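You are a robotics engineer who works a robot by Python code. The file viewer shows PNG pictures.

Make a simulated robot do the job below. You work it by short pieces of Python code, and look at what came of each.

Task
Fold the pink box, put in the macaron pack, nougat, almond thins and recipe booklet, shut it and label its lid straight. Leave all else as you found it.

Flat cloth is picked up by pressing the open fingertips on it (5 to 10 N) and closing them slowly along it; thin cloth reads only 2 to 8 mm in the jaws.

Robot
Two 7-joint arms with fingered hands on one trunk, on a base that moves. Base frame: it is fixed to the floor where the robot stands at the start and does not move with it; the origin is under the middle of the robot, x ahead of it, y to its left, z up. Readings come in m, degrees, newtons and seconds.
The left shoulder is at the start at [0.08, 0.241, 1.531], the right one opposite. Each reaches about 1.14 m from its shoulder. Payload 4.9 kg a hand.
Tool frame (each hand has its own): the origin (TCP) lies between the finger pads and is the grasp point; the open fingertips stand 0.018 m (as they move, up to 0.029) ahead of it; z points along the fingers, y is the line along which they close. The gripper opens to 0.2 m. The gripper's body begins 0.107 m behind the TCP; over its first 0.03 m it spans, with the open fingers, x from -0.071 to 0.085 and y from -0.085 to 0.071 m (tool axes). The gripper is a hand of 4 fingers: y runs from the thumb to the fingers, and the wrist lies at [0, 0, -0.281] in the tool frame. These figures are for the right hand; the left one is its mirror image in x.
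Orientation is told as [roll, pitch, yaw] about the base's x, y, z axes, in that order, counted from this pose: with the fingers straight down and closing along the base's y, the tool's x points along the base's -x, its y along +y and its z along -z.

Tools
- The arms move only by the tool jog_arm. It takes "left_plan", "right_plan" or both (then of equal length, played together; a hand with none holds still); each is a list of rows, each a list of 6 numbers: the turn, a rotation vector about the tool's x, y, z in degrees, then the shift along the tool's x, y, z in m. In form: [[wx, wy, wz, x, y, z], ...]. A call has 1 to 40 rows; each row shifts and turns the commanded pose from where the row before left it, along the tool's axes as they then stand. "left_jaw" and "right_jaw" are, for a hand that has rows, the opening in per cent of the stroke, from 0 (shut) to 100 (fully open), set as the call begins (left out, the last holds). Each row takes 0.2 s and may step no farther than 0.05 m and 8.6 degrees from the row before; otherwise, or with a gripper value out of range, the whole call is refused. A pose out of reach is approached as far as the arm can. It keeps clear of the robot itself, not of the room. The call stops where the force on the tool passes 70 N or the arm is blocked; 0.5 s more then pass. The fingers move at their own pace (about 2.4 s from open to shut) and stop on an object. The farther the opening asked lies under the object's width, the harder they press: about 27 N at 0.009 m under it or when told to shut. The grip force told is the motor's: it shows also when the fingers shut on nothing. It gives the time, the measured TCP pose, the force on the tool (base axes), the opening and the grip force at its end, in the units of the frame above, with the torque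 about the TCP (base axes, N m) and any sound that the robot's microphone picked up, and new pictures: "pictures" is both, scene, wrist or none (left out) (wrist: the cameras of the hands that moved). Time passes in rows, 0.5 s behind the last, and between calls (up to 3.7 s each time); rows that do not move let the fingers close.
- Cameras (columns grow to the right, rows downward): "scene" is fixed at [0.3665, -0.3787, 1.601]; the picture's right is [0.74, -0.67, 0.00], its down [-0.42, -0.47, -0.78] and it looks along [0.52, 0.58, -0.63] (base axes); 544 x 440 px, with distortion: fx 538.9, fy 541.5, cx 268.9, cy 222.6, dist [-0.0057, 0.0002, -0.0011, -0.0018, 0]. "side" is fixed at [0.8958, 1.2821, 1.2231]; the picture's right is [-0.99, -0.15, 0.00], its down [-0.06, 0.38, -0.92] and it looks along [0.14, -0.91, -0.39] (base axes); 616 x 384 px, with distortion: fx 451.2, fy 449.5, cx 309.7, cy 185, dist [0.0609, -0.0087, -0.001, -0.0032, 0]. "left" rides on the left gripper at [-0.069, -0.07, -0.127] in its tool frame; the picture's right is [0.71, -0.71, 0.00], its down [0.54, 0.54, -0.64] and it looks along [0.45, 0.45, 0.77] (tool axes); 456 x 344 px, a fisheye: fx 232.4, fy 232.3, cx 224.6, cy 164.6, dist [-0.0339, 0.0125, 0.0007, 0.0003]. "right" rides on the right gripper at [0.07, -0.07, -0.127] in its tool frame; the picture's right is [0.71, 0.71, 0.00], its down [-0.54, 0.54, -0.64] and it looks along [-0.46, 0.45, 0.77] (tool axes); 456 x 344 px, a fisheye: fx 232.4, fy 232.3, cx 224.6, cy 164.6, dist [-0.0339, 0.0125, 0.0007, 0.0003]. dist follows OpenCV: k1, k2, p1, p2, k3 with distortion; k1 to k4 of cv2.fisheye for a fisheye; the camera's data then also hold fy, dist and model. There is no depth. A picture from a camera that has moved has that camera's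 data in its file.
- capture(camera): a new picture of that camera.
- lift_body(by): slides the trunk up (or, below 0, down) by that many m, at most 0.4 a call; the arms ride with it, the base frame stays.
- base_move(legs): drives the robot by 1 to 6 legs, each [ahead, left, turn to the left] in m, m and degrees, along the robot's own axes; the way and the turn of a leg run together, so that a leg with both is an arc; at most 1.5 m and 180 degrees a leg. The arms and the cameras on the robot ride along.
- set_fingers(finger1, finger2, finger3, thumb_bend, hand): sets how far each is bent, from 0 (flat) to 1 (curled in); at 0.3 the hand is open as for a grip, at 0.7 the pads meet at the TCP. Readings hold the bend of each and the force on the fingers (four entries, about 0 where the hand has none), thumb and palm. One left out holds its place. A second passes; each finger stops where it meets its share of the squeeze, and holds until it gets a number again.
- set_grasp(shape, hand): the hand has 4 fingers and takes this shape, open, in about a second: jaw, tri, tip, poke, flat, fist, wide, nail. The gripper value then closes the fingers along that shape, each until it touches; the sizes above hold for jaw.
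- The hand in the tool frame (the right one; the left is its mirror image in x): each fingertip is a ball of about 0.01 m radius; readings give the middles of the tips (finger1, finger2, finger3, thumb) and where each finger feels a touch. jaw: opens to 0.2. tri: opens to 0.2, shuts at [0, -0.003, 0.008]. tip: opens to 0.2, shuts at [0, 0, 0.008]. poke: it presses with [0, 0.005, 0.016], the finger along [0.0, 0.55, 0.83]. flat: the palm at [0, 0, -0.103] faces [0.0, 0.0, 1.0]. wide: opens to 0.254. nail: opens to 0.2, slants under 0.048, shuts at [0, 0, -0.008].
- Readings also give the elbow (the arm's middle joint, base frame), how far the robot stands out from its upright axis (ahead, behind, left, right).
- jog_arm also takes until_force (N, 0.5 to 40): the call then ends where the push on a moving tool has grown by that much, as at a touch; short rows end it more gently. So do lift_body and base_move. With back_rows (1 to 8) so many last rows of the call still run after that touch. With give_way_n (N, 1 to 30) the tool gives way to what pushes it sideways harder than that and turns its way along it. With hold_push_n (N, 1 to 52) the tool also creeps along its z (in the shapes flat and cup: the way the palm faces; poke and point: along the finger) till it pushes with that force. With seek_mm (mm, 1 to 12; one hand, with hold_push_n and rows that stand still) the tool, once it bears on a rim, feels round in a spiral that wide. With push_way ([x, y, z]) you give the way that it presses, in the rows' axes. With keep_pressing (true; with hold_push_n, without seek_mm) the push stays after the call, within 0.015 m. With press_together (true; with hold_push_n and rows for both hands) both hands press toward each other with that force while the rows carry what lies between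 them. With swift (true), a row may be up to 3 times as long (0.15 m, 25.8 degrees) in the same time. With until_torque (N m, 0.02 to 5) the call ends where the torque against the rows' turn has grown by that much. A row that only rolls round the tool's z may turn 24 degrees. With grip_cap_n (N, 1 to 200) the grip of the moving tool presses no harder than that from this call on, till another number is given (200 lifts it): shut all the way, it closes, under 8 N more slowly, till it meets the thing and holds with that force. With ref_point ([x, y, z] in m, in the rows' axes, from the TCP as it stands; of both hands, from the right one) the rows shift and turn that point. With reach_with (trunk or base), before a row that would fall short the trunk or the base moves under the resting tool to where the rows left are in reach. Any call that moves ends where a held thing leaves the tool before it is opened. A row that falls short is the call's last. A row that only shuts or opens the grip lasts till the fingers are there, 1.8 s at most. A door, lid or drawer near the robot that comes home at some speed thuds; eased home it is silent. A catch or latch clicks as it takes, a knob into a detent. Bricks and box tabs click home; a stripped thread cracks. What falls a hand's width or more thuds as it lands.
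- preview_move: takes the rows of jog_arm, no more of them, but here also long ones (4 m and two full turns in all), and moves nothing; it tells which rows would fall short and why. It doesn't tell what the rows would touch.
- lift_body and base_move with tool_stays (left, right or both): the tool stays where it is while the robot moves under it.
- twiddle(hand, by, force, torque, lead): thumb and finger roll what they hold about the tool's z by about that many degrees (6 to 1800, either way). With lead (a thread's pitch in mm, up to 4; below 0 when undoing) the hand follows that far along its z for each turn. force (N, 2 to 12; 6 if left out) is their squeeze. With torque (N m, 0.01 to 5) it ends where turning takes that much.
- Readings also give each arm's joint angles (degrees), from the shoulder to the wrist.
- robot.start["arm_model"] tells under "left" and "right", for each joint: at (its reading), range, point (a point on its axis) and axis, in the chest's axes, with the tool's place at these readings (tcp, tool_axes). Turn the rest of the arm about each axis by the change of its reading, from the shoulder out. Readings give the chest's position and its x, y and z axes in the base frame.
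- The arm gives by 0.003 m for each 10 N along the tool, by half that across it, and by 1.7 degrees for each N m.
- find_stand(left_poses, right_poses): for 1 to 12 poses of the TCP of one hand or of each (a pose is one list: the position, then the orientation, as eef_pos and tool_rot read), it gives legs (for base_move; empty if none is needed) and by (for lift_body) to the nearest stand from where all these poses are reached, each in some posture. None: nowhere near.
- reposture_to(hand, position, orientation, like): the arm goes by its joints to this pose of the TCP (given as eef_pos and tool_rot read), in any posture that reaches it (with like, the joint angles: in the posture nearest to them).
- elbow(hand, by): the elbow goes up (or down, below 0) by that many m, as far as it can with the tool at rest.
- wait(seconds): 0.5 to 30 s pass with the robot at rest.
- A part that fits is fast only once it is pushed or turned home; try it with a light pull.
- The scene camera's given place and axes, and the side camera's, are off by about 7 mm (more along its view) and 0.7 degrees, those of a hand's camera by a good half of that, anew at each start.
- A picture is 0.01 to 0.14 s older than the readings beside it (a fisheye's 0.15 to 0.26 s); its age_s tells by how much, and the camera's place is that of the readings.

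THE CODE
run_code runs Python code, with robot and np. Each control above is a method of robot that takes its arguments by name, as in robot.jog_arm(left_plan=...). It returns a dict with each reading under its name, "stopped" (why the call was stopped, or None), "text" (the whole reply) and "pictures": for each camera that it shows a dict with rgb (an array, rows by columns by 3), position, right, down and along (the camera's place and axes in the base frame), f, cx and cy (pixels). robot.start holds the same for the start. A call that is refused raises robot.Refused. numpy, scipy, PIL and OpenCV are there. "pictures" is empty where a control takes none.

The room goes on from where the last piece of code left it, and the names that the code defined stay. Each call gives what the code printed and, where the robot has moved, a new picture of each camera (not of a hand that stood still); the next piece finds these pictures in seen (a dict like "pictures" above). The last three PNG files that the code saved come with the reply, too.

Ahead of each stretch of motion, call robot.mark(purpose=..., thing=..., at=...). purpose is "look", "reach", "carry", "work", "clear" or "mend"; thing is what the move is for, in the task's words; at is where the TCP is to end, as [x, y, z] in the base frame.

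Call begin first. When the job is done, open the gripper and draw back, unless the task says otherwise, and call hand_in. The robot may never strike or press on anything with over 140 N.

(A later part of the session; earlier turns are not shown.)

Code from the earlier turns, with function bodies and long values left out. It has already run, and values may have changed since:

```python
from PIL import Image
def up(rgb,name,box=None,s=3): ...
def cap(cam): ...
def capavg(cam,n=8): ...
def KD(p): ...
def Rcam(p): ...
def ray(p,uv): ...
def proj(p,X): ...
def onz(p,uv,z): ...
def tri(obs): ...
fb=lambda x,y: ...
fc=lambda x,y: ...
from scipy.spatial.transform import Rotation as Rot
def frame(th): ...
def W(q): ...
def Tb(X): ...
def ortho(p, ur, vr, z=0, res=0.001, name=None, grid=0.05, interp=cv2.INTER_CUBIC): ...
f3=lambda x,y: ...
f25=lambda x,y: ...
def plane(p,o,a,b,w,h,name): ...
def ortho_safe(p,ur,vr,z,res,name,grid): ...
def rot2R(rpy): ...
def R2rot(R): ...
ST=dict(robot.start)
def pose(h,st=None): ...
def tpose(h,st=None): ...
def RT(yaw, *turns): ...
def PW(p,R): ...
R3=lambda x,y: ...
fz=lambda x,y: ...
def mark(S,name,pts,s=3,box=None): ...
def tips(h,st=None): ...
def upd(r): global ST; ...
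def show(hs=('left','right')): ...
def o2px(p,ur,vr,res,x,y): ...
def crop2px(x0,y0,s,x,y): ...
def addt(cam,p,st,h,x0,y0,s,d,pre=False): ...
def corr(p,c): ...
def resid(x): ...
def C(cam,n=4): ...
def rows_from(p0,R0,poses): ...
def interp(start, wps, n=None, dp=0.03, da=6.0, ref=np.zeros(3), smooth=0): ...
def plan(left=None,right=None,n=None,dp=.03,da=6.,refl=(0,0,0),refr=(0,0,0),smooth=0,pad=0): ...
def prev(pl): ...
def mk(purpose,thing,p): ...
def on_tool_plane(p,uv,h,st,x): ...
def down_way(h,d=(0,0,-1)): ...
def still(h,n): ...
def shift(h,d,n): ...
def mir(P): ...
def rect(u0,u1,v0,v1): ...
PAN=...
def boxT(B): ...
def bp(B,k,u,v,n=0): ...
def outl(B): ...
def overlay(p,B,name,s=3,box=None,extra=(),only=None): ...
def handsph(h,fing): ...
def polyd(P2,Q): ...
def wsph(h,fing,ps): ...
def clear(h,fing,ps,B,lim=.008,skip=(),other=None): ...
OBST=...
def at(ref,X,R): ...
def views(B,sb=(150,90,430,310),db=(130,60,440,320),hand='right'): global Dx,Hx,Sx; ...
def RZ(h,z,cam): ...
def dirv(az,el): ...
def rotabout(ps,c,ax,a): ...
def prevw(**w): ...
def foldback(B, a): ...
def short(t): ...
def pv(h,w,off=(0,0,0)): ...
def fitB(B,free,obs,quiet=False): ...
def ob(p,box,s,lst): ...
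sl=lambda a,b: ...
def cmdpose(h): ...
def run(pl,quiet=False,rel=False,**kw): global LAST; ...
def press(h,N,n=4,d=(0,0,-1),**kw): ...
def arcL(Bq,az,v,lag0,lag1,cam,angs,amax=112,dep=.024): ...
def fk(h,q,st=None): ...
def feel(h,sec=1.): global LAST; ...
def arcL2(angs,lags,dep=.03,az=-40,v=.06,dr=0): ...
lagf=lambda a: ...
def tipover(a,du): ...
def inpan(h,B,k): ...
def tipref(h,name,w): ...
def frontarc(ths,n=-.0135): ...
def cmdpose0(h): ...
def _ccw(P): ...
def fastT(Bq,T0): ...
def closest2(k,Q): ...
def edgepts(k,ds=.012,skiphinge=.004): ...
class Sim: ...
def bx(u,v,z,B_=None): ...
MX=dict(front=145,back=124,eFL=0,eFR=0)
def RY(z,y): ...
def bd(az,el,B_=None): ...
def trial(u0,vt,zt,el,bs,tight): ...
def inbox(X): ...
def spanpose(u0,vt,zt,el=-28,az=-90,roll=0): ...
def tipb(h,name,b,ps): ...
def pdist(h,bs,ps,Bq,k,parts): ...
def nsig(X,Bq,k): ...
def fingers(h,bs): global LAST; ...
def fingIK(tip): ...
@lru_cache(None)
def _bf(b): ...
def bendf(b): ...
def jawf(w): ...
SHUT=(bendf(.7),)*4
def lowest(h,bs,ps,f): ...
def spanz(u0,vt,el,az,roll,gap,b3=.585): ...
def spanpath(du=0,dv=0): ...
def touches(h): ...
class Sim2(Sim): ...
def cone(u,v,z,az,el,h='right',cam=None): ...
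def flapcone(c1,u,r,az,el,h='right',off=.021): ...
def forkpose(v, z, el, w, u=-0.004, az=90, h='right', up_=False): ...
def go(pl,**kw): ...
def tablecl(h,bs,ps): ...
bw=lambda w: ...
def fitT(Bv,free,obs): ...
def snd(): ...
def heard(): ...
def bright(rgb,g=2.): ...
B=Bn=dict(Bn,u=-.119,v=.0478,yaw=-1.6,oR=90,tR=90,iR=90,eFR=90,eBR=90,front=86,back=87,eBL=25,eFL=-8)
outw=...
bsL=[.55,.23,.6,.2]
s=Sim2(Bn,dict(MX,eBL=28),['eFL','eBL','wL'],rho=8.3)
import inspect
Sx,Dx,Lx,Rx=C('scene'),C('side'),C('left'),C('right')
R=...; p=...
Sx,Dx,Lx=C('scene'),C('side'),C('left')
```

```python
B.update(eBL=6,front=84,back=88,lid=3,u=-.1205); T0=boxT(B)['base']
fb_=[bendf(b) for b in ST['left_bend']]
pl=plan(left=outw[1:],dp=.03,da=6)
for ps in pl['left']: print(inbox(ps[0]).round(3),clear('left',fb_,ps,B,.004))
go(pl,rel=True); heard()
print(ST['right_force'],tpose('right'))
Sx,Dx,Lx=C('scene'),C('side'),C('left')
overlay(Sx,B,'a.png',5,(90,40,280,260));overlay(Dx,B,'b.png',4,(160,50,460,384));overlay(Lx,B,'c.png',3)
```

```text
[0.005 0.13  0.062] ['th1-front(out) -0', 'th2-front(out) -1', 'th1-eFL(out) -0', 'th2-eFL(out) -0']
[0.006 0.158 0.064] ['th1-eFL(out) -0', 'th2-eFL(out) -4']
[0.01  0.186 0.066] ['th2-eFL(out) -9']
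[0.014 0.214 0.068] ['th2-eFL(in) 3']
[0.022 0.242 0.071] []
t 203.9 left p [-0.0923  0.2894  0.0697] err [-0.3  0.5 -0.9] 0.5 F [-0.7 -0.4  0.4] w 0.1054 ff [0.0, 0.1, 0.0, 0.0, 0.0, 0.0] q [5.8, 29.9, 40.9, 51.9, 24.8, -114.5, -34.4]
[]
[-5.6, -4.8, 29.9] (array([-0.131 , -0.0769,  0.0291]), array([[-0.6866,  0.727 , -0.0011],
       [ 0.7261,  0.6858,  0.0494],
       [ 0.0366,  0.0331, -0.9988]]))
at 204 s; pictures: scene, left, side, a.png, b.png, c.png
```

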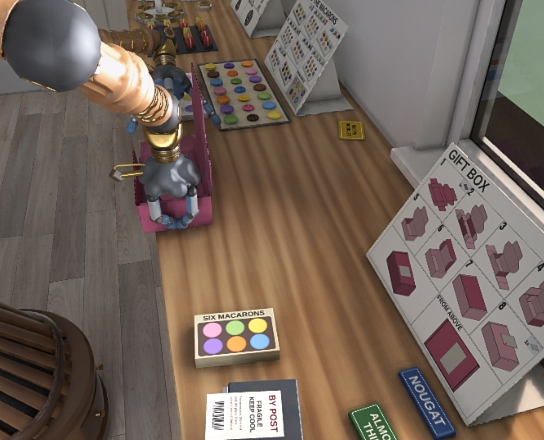

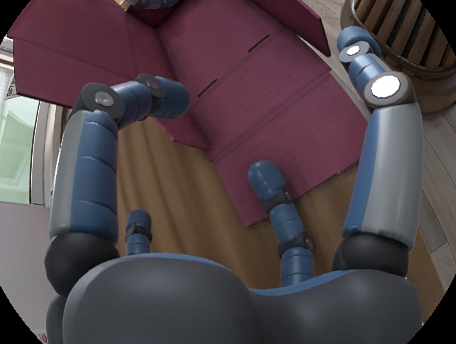

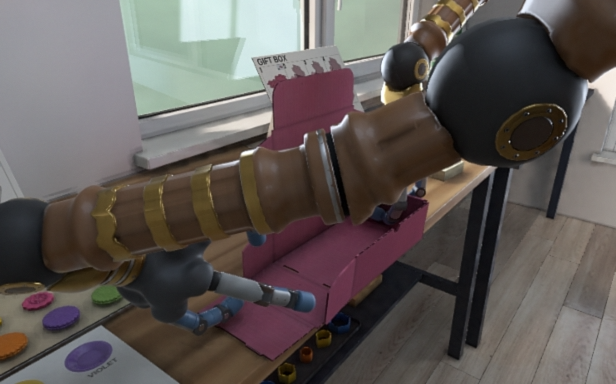

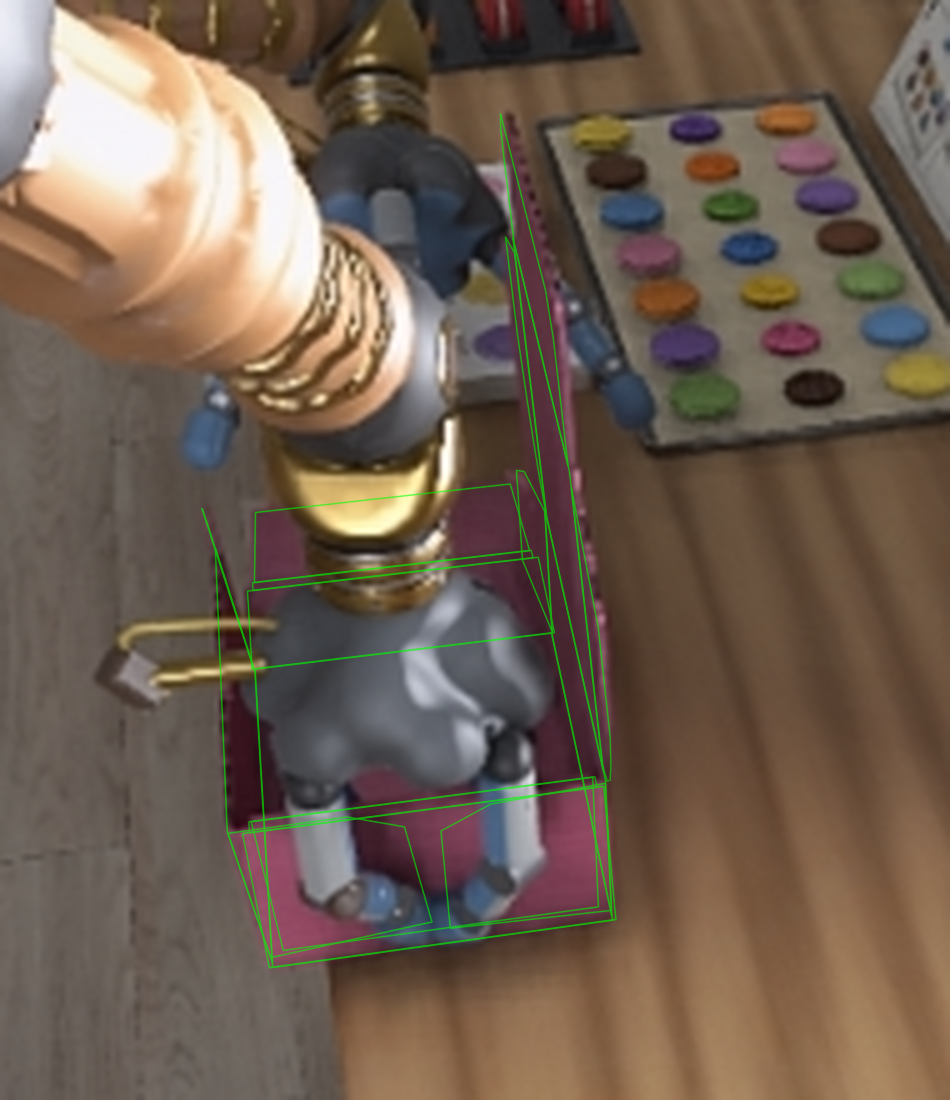

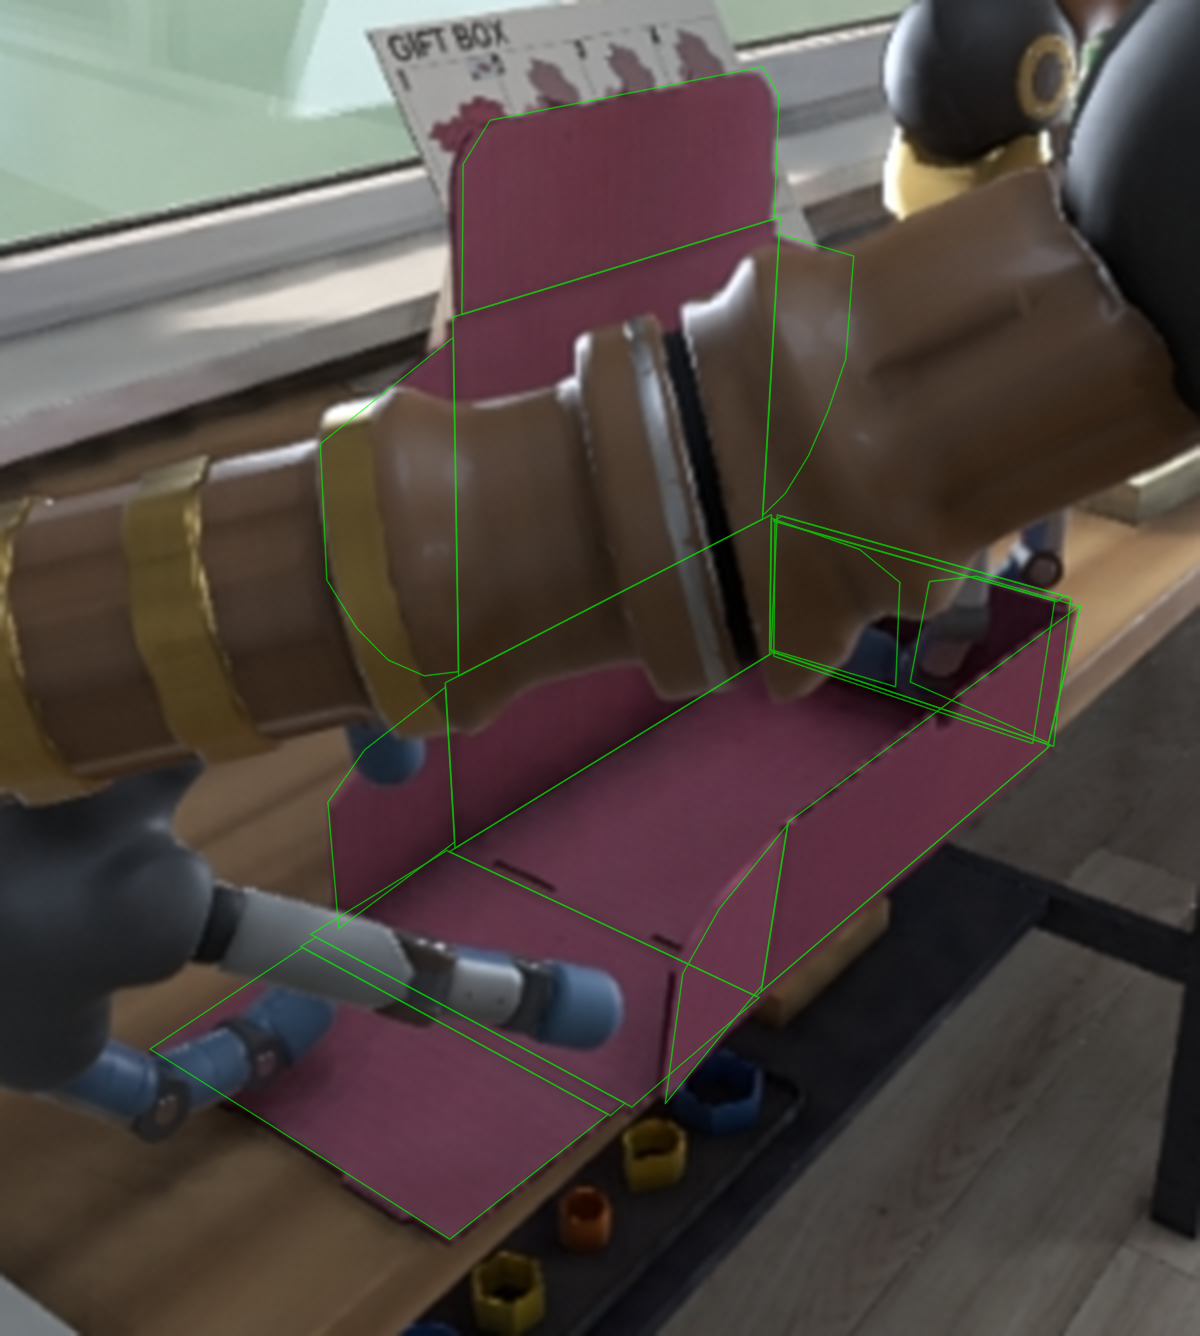

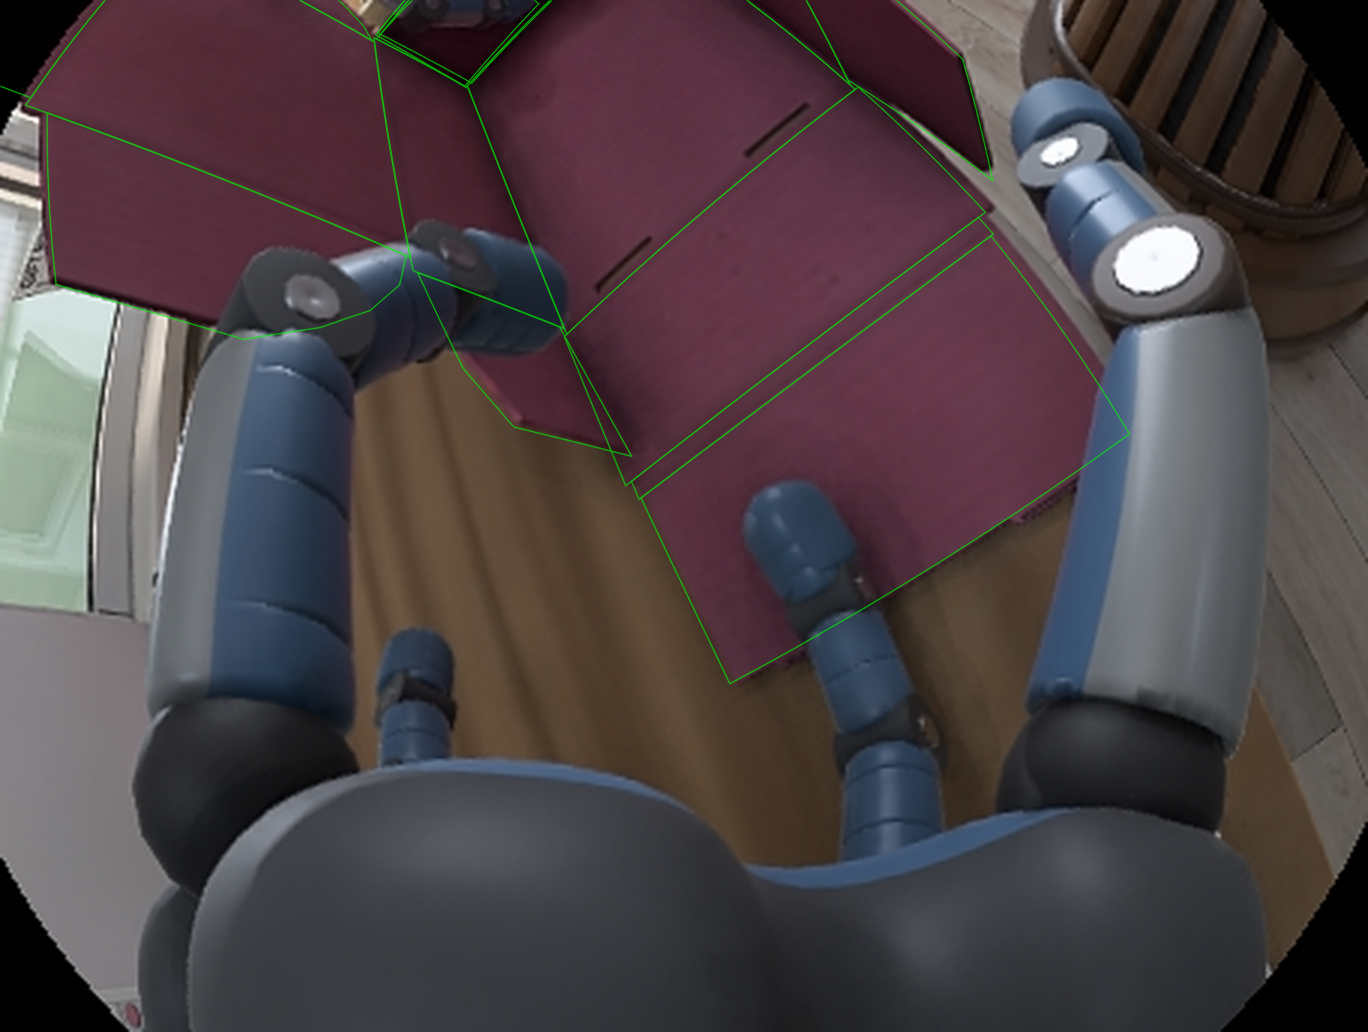

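```python
B.update(eBL=4,front=84,back=87.5,lid=3,u=-.1215); T0=boxT(B)['base']
print([ (j['range']) for j in robot.start['arm_model']['left']['joints']] if 'joints' in robot.start['arm_model']['left'] else robot.start['arm_model']['left'])
pr,Rr=tpose('right'); piv=pr+Rr[:,2]*.008
def rotB(B,c,a):
    Q=Rot.from_euler('z',a,degrees=True).as_matrix(); p=c+Q@(np.array([B['u'],B['v'],c[2]])-c); return dict(B,u=float(p[0]),v=float(p[1]),yaw=B['yaw']+a)
B0=dict(B); B=rotB(B0,piv,4.2); T0=boxT(B)['base']; print(B)
def lc(u,v,z,az,el): return cone(u,abs(v),z,-az,el,'left')
earB=[(.06,.215,.04,97,-33),(.105,.222,.036,100,-30),(.122,.19,.035,100,-30),(.095,.178,.035,100,-30),(.065,.178,.035,98,-30),(.04,.163,.038,96,-31),(.022,.13,.042,94,-32),(.021,.105,.045,92,-34),(.027,.088,.045,90,-35)]
earF=[(.012,.12,.048,90,-36),(-.012,.18,.045,87,-34),(-.06,.222,.04,82,-32),(-.11,.224,.034,76,-30),(-.128,.19,.03,74,-30),(-.095,.178,.03,74,-30),(-.065,.178,.031,75,-31),(-.04,.163,.034,77,-33),(-.027,.135,.039,79,-36),(-.025,.105,.042,80,-39),(-.031,.085,.043,80,-42)]
ex=[(-.028,.12,.052,78,-40),(-.05,.19,.058,72,-32),(-.10,.245,.045,63,-21),(-.122,.27,.01,57,-13),(-.112,.27,-.028,55,-9)]
lift=[(-5,-.066,.135,55,-8),(5,-.063,.135,56,-8),(18,-.058,.135,59,-8),(32,-.048,.135,64,-8),(45,-.035,.132,70,-8)]
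fk_=[(.222,.052,-8,-.026,74),(.19,.054,-8,-.016,80),(.158,.055,-8,-.006,86),(.146,.056,-10,-.004,88),(.140,.055,-20,-.004,90),(.138,.053,-32,-.004,90),(.1375,.051,-45,-.004,90),(.1375,.049,-58,-.004,90),(.1375,.047,-70,-.004,90),(.1375,.044,-84,-.004,90)]
wB=[lc(*a) for a in earB]; wF=[lc(*a) for a in earF]; wE=[lc(*a) for a in ex]; wL=[flapcone(*a,h='left') for a in lift]; wK=[forkpose(v,z,el,.085,u,az,'left') for v,z,el,u,az in fk_]
for nm,w in (('B',wB),('BF',wB+wF),('FE',wF[-1:]+wE),('EL',wE+wL),('K',wE[-1:]+wL+wK)): print(nm,pv('left',w))
for nm,w in (('B',wB),('F',wF),('E',wE),('L',wL)):
    for ps in w: print(nm,inbox(ps[0]).round(3),clear('left',SHUT,ps,B,.008,other=('right',SHUT,tpose('right'))),tablecl('left',[.7]*4,ps))
for ps in wK: print('K',inbox(ps[0]).round(3),clear('left',[jawf(.085)]*4,ps,dict(B,eBL=90,eFL=90),.008,skip=('oL','tL','iL'),other=('right',SHUT,tpose('right'))))
```

```text
{'at': [14.98, 7.38, 2.98, 106.46, -0.37, -113.68, 71.91], 'range': [[-107.0, 107.0], [-66.0, 124.0], [-147.0, 147.0], [2.0, 147.0], [-164.0, 164.0], [-115.0, 115.0], [-172.0, 172.0]], 'point': [[0.074, 0.2409, 0.1107], [0.0744, 0.2409, 0.0004], [0.0915, 0.2453, -0.1326], [0.1705, 0.2684, -0.4374], [0.3013, 0.3109, -0.4214], [0.545, 0.3907, -0.3072], [0.5454, 0.3907, -0.3772]], 'axis': [[-0.0036, 0.0, 1.0], [0.2585, -0.966, 0.0009], [-0.1277, -0.0332, 0.9913], [0.308, -0.9513, 0.0078], [-0.868, -0.2844, -0.4071], [0.3105, -0.9506, 0.0019], [-0.0062, 0.0, 1.0]], 'slides': [False, False, False, False, False, False, False], 'tcp': [0.5467, 0.3907, -0.5879], 'tool_axes': [[-1.0, 0.0, -0.0062], [0.0, 1.0, 0.0], [0.0062, 0.0, -1.0]]}
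{'u': -0.13063266896941098, 'v': 0.048164991687333014, 'yaw': 2.6, 'back': 87.5, 'lid': 3, 'front': 84, 'eFL': -8, 'eFR': 90, 'oL': 0, 'eBL': 4, 'eBR': 90, 'oR': 90, 'tR': 90, 'iR': 90}
B (5, 'left hand would fall short: row 3 (row 3: the arm is stretched; short by 0.025 m and 3.0 degrees; another posture of the arm reaches the last pose; with reach_with the robot looks for a place from which the rows are in reach)')
BF (10, 'left hand would fall short: row 3 (row 3: the arm is stretched; short by 0.022 m and 4.0 degrees; another posture of the arm reaches the last pose; with reach_with the robot looks for a place from which the rows are in reach)')
FE (6, 'every row is in reach')
EL (7, 'every row is in reach')
K (10, 'every row is in reach')
B [0.061 0.222 0.044] ['f22-eBL(in) 5'] f32 22
B [0.106 0.229 0.04 ] ['body-white 8'] f31 17
B [0.123 0.197 0.039] ['f30-tray 6'] f31 16
B [0.096 0.185 0.039] ['f11-eBL(out) -10', 'f12-eBL(out) -10', 'th1-eBL(out) -0', 'th2-eBL(out) -4'] f31 16
B [0.066 0.185 0.039] ['f12-eBL(in) 6', 'f21-eBL(out) -3', 'f22-eBL(out) -11', 'f31-eBL(out) 1', 'f32-eBL(in) -12', 'th2-eBL(in) 5'] f31 16
B [0.041 0.17  0.042] ['f21-eBL(in) -1', 'f22-eBL(in) 5', 'f31-eBL(in) -2', 'f32-eBL(in) 2'] f31 20
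B [0.022 0.137 0.046] ['f30-eBL(in) 4', 'f31-eBL(in) 4'] f32 24
B [0.021 0.112 0.049] ['f30-eBL(in) 3', 'f20-wL(in) 4', 'body-wL(in) 1'] f32 27
B [0.027 0.095 0.05 ] ['f30-eBL(in) -1', 'f31-eBL(in) 6', 'f20-wL(in) 1', 'body-wL(in) -8'] f32 27
F [0.012 0.126 0.053] [] f32 30
F [-0.012  0.187  0.049] [] th2 27
F [-0.061  0.229  0.044] [] f31 25
F [-0.112  0.231  0.038] [] f30 53
F [-0.13   0.197  0.034] ['f21-eFL(out) 8', 'f22-eFL(out) 8'] f30 67
F [-0.097  0.185  0.034] ['f12-eFL(out) -0', 'f21-eFL(in) 0', 'f22-eFL(in) -10', 'f31-eFL(in) 4', 'f32-eFL(in) -10', 'th2-eFL(out) 0'] f31 38
F [-0.067  0.185  0.035] ['f11-eFL(in) -11', 'f12-eFL(in) -7', 'th1-eFL(in) -5', 'th2-eFL(in) -5'] f31 18
F [-0.042  0.17   0.038] ['f11-eFL(in) 7'] th2 16
F [-0.028  0.141  0.044] [] th2 21
F [-0.026  0.111  0.047] [] th2 24
F [-0.032  0.091  0.048] ['th0-eFL(in) 0', 'th1-eFL(in) 3'] th2 25
E [-0.029  0.126  0.057] [] th2 34
E [-0.052  0.196  0.062] [] f32 41
E [-0.103  0.252  0.048] [] f31 55
E [-0.126  0.277  0.012] [] f32 68
E [-0.117  0.276 -0.027] [] f22 58
L [-0.071  0.263 -0.031] ['f21-iL(out) -7', 'f22-iL(out) -3'] f22 12
L [-0.067  0.266 -0.007] ['f11-iL(in) 6', 'f12-iL(in) -12', 'f21-iL(in) 1', 'f22-iL(out) -11', 'f32-iL(out) 3', 'th2-iL(out) 5'] f22 9
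L [-0.062  0.265  0.024] ['f31-iL(in) -4', 'f32-iL(in) -4', 'th1-iL(in) -1', 'th2-iL(in) -4'] f31 7
L [-0.051  0.256  0.056] [] f30 21
L [-0.038  0.239  0.081] [] body 39
K [-0.027  0.225  0.09 ] []
K [-0.016  0.193  0.092] []
K [-0.006  0.161  0.093] []
K [-0.004  0.147  0.094] []
K [-0.004  0.135  0.093] ['th2-eFL(out) 8', 'f32-eBL(out) 8']
K [-0.004  0.125  0.089] ['th2-eFL(out) 6', 'f32-eBL(out) 6']
K [-0.004  0.117  0.083] ['th2-eFL(out) 5', 'f32-eBL(out) 5']
K [-0.004  0.11   0.076] ['th2-eFL(out) 5', 'f32-eBL(out) 5']
K [-0.004  0.105  0.067] ['th2-eFL(out) 5', 'f32-eBL(out) 5']
K [-0.004  0.101  0.056] ['th2-eFL(out) 5', 'f32-eBL(out) 5']
at 204 s; pictures: scene, side
```

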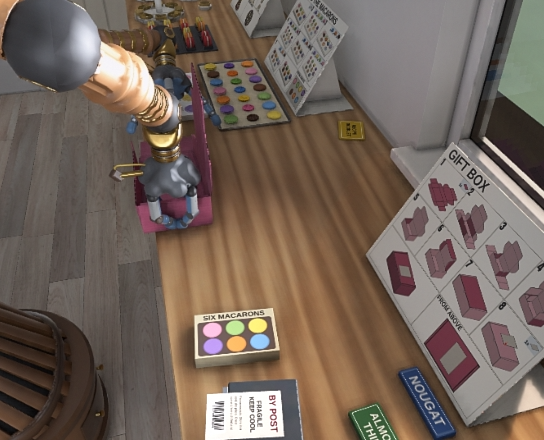

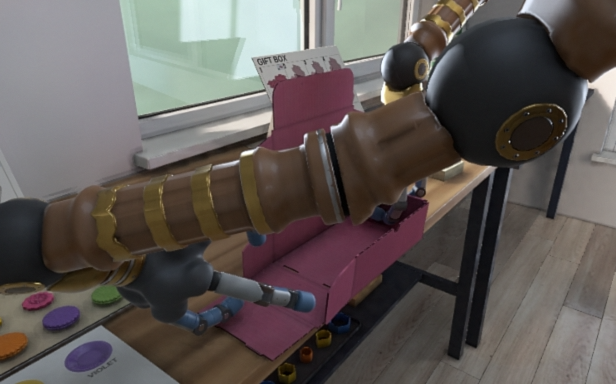

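```python
print(MX)
print(np.round(bendf(.7),4),np.round(jawf(.085),4),SHUT)
```

```text
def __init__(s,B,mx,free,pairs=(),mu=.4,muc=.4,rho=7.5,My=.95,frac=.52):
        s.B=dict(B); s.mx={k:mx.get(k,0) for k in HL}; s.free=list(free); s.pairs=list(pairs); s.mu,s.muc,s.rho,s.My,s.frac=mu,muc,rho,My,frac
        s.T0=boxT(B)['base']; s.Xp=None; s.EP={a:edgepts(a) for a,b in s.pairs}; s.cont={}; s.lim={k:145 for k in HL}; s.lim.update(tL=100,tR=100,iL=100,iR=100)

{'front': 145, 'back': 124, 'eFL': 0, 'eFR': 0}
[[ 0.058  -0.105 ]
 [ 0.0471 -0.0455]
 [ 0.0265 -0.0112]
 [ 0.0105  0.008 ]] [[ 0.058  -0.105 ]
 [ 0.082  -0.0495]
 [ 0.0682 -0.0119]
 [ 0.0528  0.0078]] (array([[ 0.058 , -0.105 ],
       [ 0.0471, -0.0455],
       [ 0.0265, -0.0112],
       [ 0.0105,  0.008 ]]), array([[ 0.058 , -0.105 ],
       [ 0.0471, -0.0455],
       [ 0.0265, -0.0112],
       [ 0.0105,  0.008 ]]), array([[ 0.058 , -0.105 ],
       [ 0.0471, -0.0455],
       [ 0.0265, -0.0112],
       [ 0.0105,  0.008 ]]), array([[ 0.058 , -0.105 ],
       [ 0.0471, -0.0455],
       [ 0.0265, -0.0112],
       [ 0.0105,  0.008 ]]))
at 204 s; pictures: none, as the robot has not moved
```

```python
earB=[(.06,.222,.042,89,-33),(.103,.224,.038,88,-32),(.120,.19,.036,87,-32),(.095,.178,.035,88,-31),(.065,.176,.035,88,-30),(.04,.161,.038,88,-31),(.022,.13,.041,88,-31),(.021,.105,.043,87,-32),(.028,.087,.043,86,-32)]
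wB=[lc(*a) for a in earB]
print(pv('left',wB+wF))
for ps in wB: print(inbox(ps[0]).round(3),[c for c in clear('left',SHUT,ps,B,.012) if 'eBL' not in c],tablecl('left',[.7]*4,ps))
S_=Sim2(B,dict(MX,eBL=25,eFL=0,lid=5),['back','front','eBL','eFL','wL','lid'],[],rho=8.3); S_.lo={'back':84,'front':83}; S_.lim.update(back=91,front=91)
print(S_.mx)
S_.go([{'left':([.7]*4,ps)} for ps in wB+wF+wE]); print(S_.mx)
```

```text
(10, 'every row is in reach')
[0.06  0.229 0.046] [] th2 24
[0.103 0.231 0.042] [] th2 20
[0.12  0.197 0.04 ] [] th2 18
[0.095 0.185 0.039] [] th2 17
[0.065 0.183 0.039] [] th1 17
[0.04  0.168 0.042] [] th2 20
[0.022 0.137 0.045] [] th2 23
[0.021 0.112 0.047] [] th2 25
[0.028 0.094 0.047] ['f20-lid(in) 12', 'f21-lid(in) 12', 'f20-wL(in) 7', 'f21-wL(in) 11', 'body-wL(in) 1'] th2 25
{'front': 145, 'back': 124, 'lid': 5, 'tuck': 0, 'wL': 0, 'wR': 0, 'eFL': 0, 'eFR': 0, 'eBL': 25, 'eBR': 0, 'oL': 0, 'oR': 0, 'tL': 0, 'tR': 0, 'iL': 0, 'iR': 0}
0 back=84 front=83 eBL=13 eFL=-0 wL=-0 lid=-0 |  | F [0. 0. 0.]
1 back=84 front=83 eBL=13 eFL=-0 wL=-0 lid=-0 |  | F [0. 0. 0.]
2 back=84 front=83 eBL=13 eFL=-0 wL=-0 lid=-0 |  | F [0. 0. 0.]
3 back=84 front=83 eBL=21 eFL=-0 wL=-0 lid=-0 | Lf11>eBL:0.8 | F [0.6 0.5 0.3]
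4 back=84 front=83 eBL=42 eFL=-0 wL=-0 lid=-0 | Lf11>eBL:0.5 Lf12>eBL:0.5 | F [ 0.9  0.4 -0. ]
5 back=84 front=83 eBL=65 eFL=-0 wL=-0 lid=-0 | Lf12>eBL:1.1 | F [ 0.8  0.9 -0.1]
6 back=84 front=83 eBL=97 eFL=-0 wL=-0 lid=-0 | Lf22>eBL:1.3 | F [ 0.3  1.4 -0.1]
7 back=84 front=83 eBL=121 eFL=-0 wL=-0 lid=-0 | Lf22>eBL:1.2 | F [-0.3  1.3 -0. ]
8 back=83 front=83 eBL=139 eFL=-0 wL=-0 lid=-0 | Lf22>eBL:1.2 | F [-0.6  1.1  0. ]
9 back=84 front=83 eBL=105 eFL=-0 wL=-0 lid=-0 | Lf22>eBL:0.5 | F [ 0.   0.6 -0.1]
10 back=84 front=83 eBL=72 eFL=-0 wL=-0 lid=-0 |  | F [0. 0. 0.]
11 back=84 front=83 eBL=72 eFL=-0 wL=-0 lid=-0 |  | F [0. 0. 0.]
12 back=84 front=83 eBL=72 eFL=-0 wL=-0 lid=-0 |  | F [0. 0. 0.]
13 back=84 front=83 eBL=72 eFL=-0 wL=-0 lid=-0 |  | F [0. 0. 0.]
14 back=84 front=89 eBL=72 eFL=9 wL=-0 lid=-0 | Lf21>eFL:0.8 | F [-0.7  0.4  0. ]
15 back=84 front=91 eBL=72 eFL=32 wL=-0 lid=-0 | Lf22>eFL:1.2 | F [-1.3  0.2  0. ]
16 back=84 front=88 eBL=72 eFL=61 wL=-0 lid=-0 | Lf22>eFL:1.2 | F [-1.   0.8 -0. ]
17 back=84 front=83 eBL=72 eFL=93 wL=-0 lid=-0 | Lf12>eFL:1.5 | F [-0.6  1.5  0. ]
18 back=84 front=83 eBL=72 eFL=126 wL=-0 lid=-0 | Lf11>eFL:0.9 Lf12>eFL:0.9 | F [ 0.4  1.8 -0. ]
19 back=84 front=79 eBL=72 eFL=146 wL=-0 lid=-0 | Lf11>eFL:18.0 | F [11.2 13.4  5.8]
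20 back=84 front=83 eBL=72 eFL=111 wL=-0 lid=-0 | Lf12>eFL:0.7 | F [ 0.4  0.6 -0.1]
21 back=84 front=83 eBL=72 eFL=76 wL=-0 lid=-0 |  | F [0. 0. 0.]
22 back=84 front=83 eBL=72 eFL=76 wL=-0 lid=-0 |  | F [0. 0. 0.]
23 back=84 front=83 eBL=72 eFL=76 wL=-0 lid=-0 |  | F [0. 0. 0.]
24 back=84 front=83 eBL=72 eFL=76 wL=-0 lid=-0 |  | F [0. 0. 0.]
{'front': 145, 'back': 124, 'lid': 5, 'tuck': 0, 'wL': 0, 'wR': 0, 'eFL': np.float64(146.42352731722787), 'eFR': 0, 'eBL': np.float64(138.97958804948675), 'eBR': 0, 'oL': 0, 'oR': 0, 'tL': 0, 'tR': 0, 'iL': 0, 'iR': 0}
at 204 s; pictures: scene, side
```

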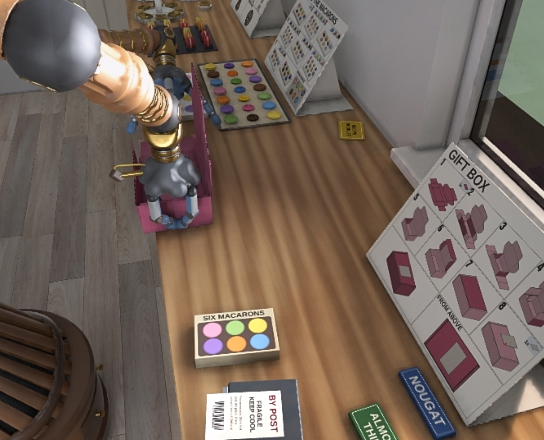

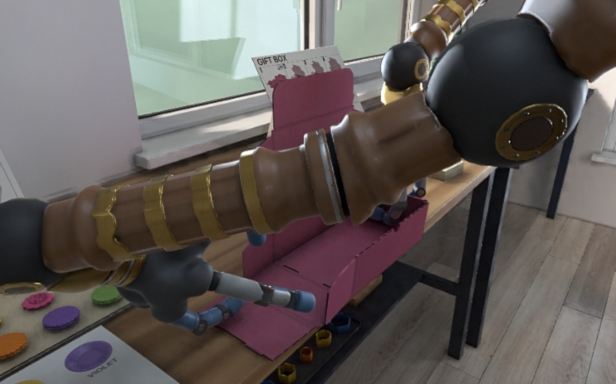

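```python
pr,Rr=tpose('right'); piv=pr+Rr[:,2]*.008
r0=(pr+[0,0,.0003],Rr); rw=[r0,r0]+[rotabout(r0,piv,[0,0,1],4.6*s) for s in (.1,.25,.45,.65,.82,.94,1,1,1,1)]
lw=interp(tpose('left'),[lc(.035,.24,.066,90,-33),lc(.05,.235,.056,89,-33)],n=12)
for i,ps in enumerate(lw):
    k=min(1,i/10); bs=[b+(.7-b)*k for b in ST['left_bend']]
    print(i,clear('left',[bendf(b) for b in bs],ps,B0,.008),tablecl('left',bs,ps))
mk('work','pink box',rw[-1][0])
go({'left':lw,'right':rw},rel=True,left_jaw=0); heard()
Sx,Dx,Lx=C('scene'),C('side'),C('left')
overlay(Sx,B,'a.png',5,(90,40,280,260));overlay(Dx,B,'b.png',4,(160,50,460,384));overlay(Lx,B,'c.png',3)
```

```text
0 [] f31 16
1 [] f31 18
2 [] f31 21
3 [] f31 24
4 [] f31 28
5 [] f31 31
6 [] f31 35
7 [] th2 37
8 [] th2 40
9 [] th2 44
10 [] f32 48
11 [] th2 38
t 207.0 left p [-0.0921  0.2902  0.0619] err [-0.3 -1.7  1.5] 0.4 F [-0.6  0.2  0.3] w 0.0491 ff [0.1, 0.0, 0.0, 0.1, 0.0, 0.0] q [7.1, 25.1, 35.4, 57.2, 33.4, -110.3, -75.2]
t 207.0 right p [-0.1303 -0.0764  0.0283] err [ 0.7  0.5 -1.1] 0.4 F [-1.9 -5.7 28. ] w 0.028 ff [13.5, 12.6, 0.0, 0.0, 0.0, 0.0] q [25.8, 72.4, -128.1, 87.8, 70.6, -50.7, 26.9]
[]
at 208 s; pictures: scene, right, left, side, a.png, b.png, c.png
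```

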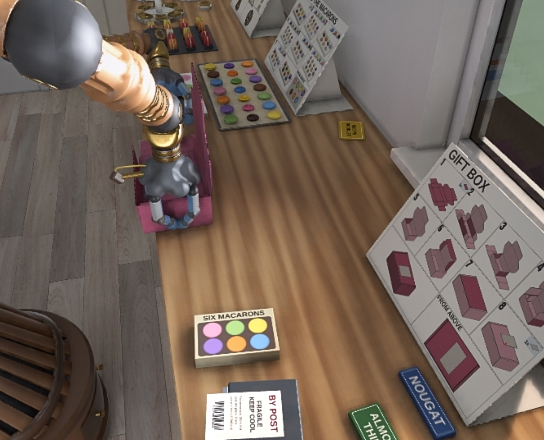

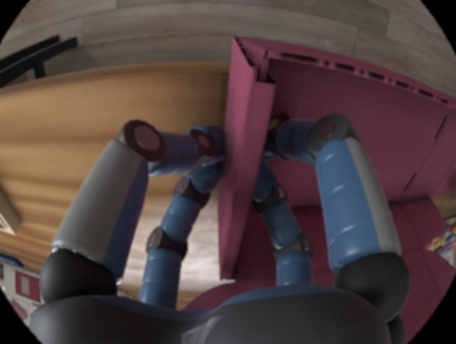

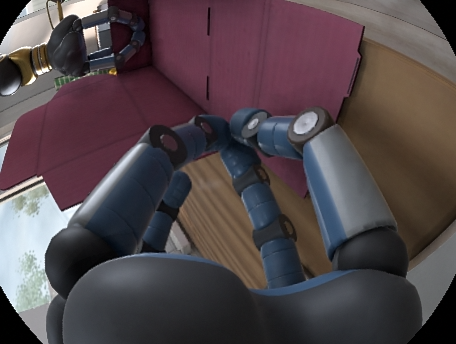

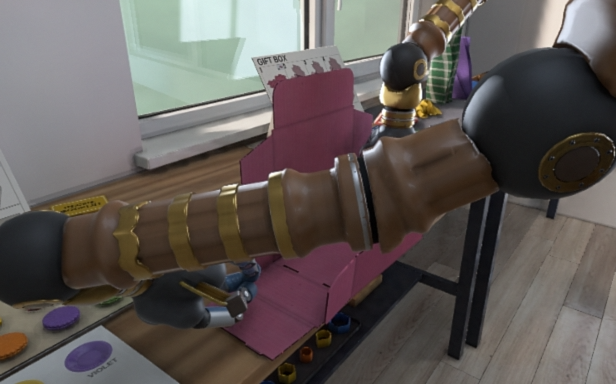

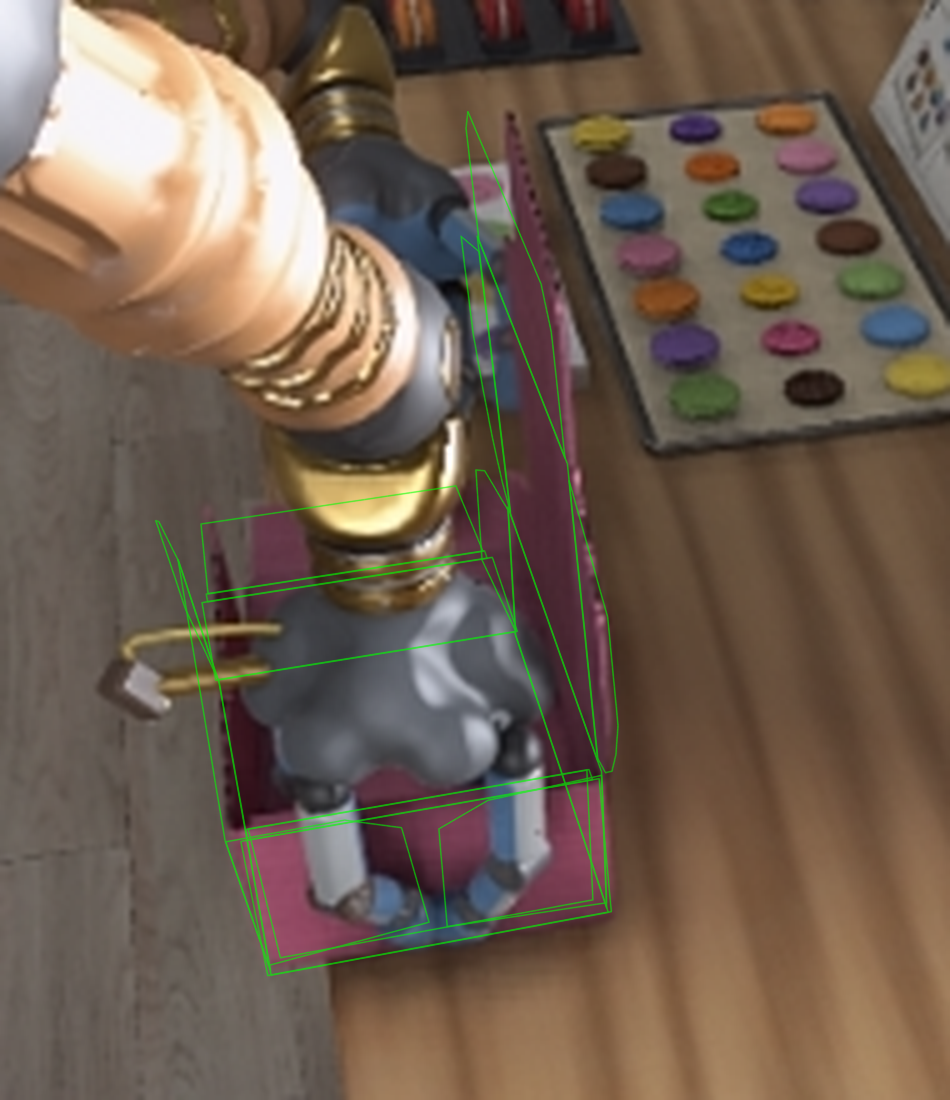

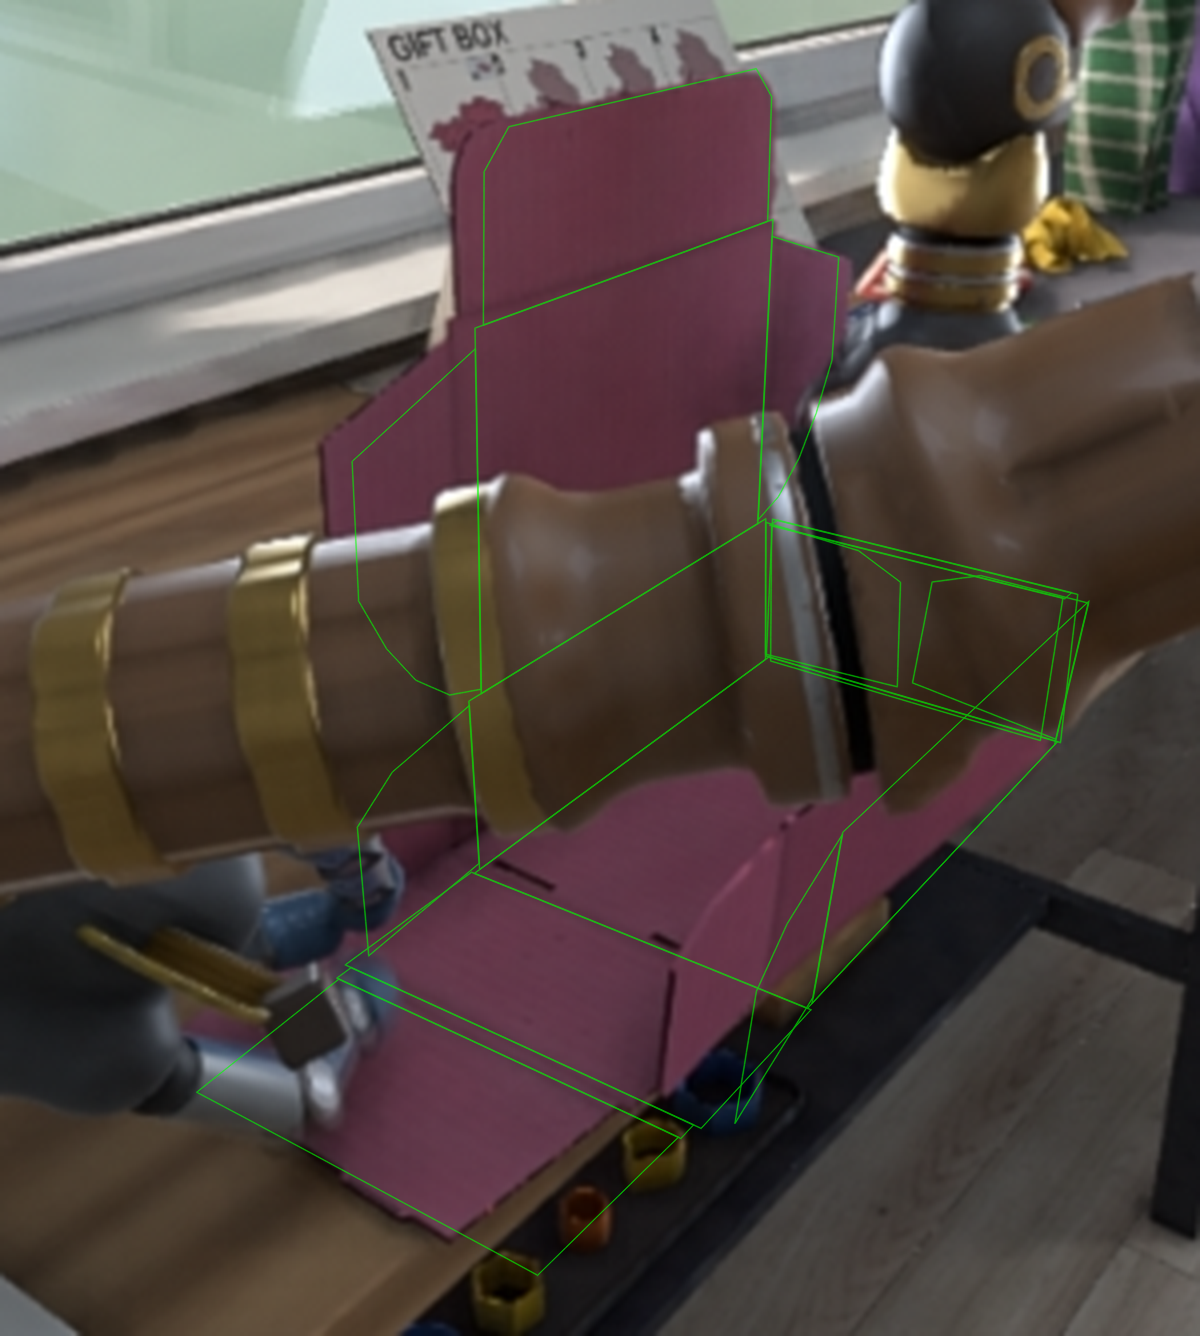

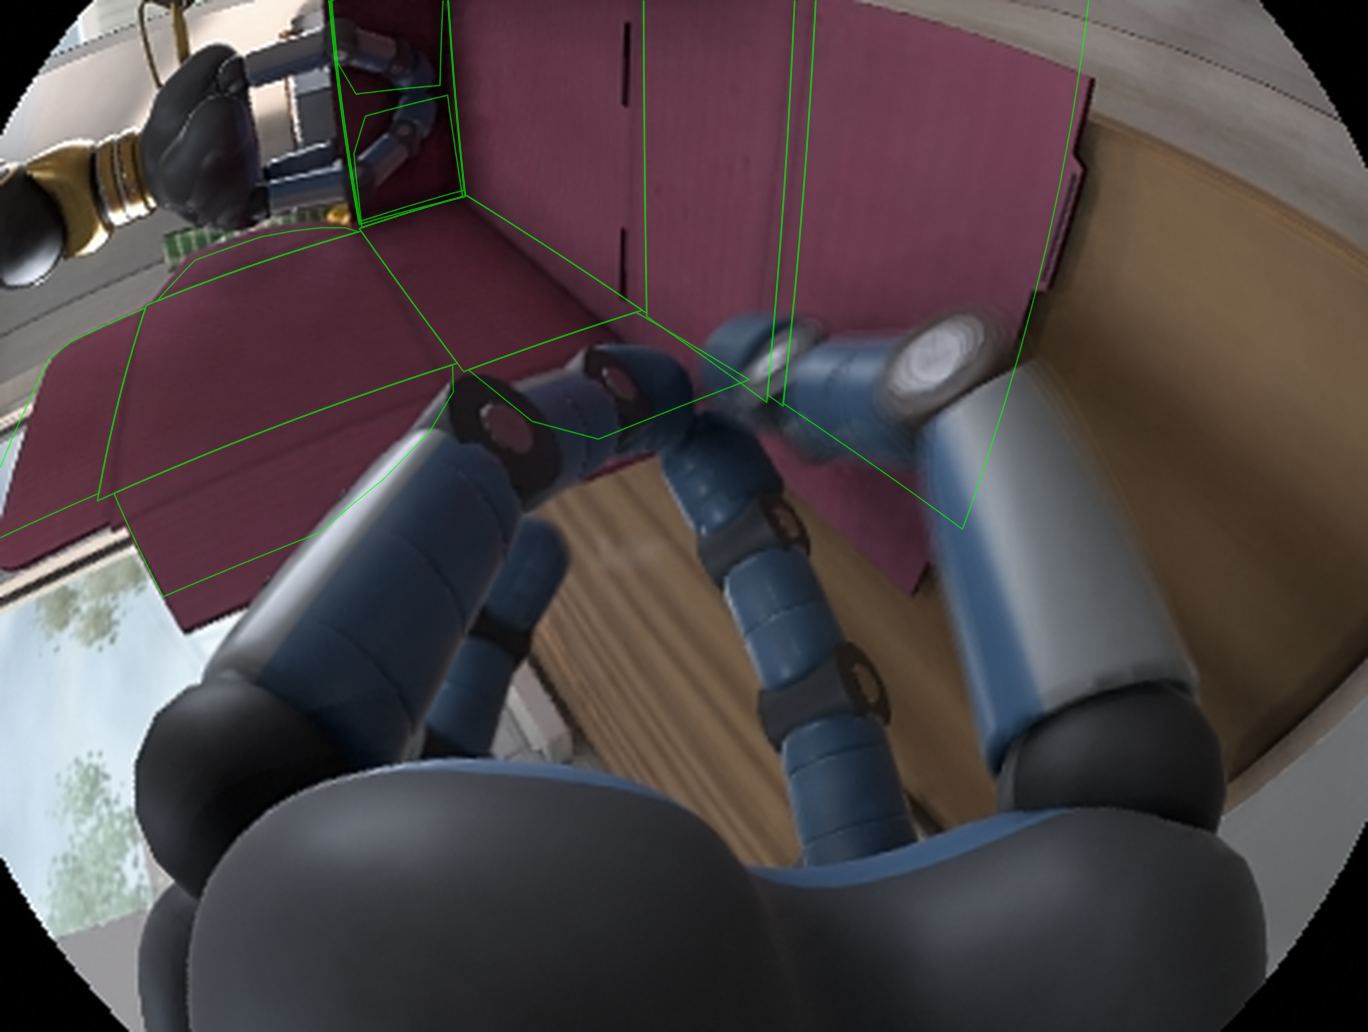

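```python
print(ST['left_bend'],ST['right_bend'],ST['right_torque'])
pr,Rr=tpose('right'); print(cmdpose('right')[0]-pr)
tg=(pr+[0,0,.0008],Rr)
go({'right':interp(cmdpose('right'),[tg],n=3)+[tg]*2}); heard(); print(ST['left_bend'],ST['right_bend'],ST['right_torque'])
Sx,Dx,Lx=C('scene'),C('side'),C('left')
overlay(Sx,B,'a.png',5,(90,40,280,260));overlay(Dx,B,'b.png',4,(160,50,460,384));overlay(Lx,B,'c.png',3)
```

```text
[0.7, 0.45, 0.7, 0.58] [0.7, 0.71, 0.72, 0.67] [-0.17, 0.02, -0.17]
[ 0.0003  0.001  -0.0084]
t 210.3 right p [-0.1295 -0.075   0.0291] err [ 0.8  1.5 -0. ] 0.3 F [-0.1 -1.7  6.5] w 0.0274 ff [12.3, 12.1, 0.0, 0.0, 0.1, 0.0] q [26.0, 72.5, -128.0, 88.1, 70.7, -50.9, 26.8]
[]
[0.7, 0.65, 0.69, 0.7] [0.7, 0.7, 0.71, 0.67] [-0.11, 0.05, -0.11]
at 210 s; pictures: scene, left, side, a.png, b.png, c.png
```

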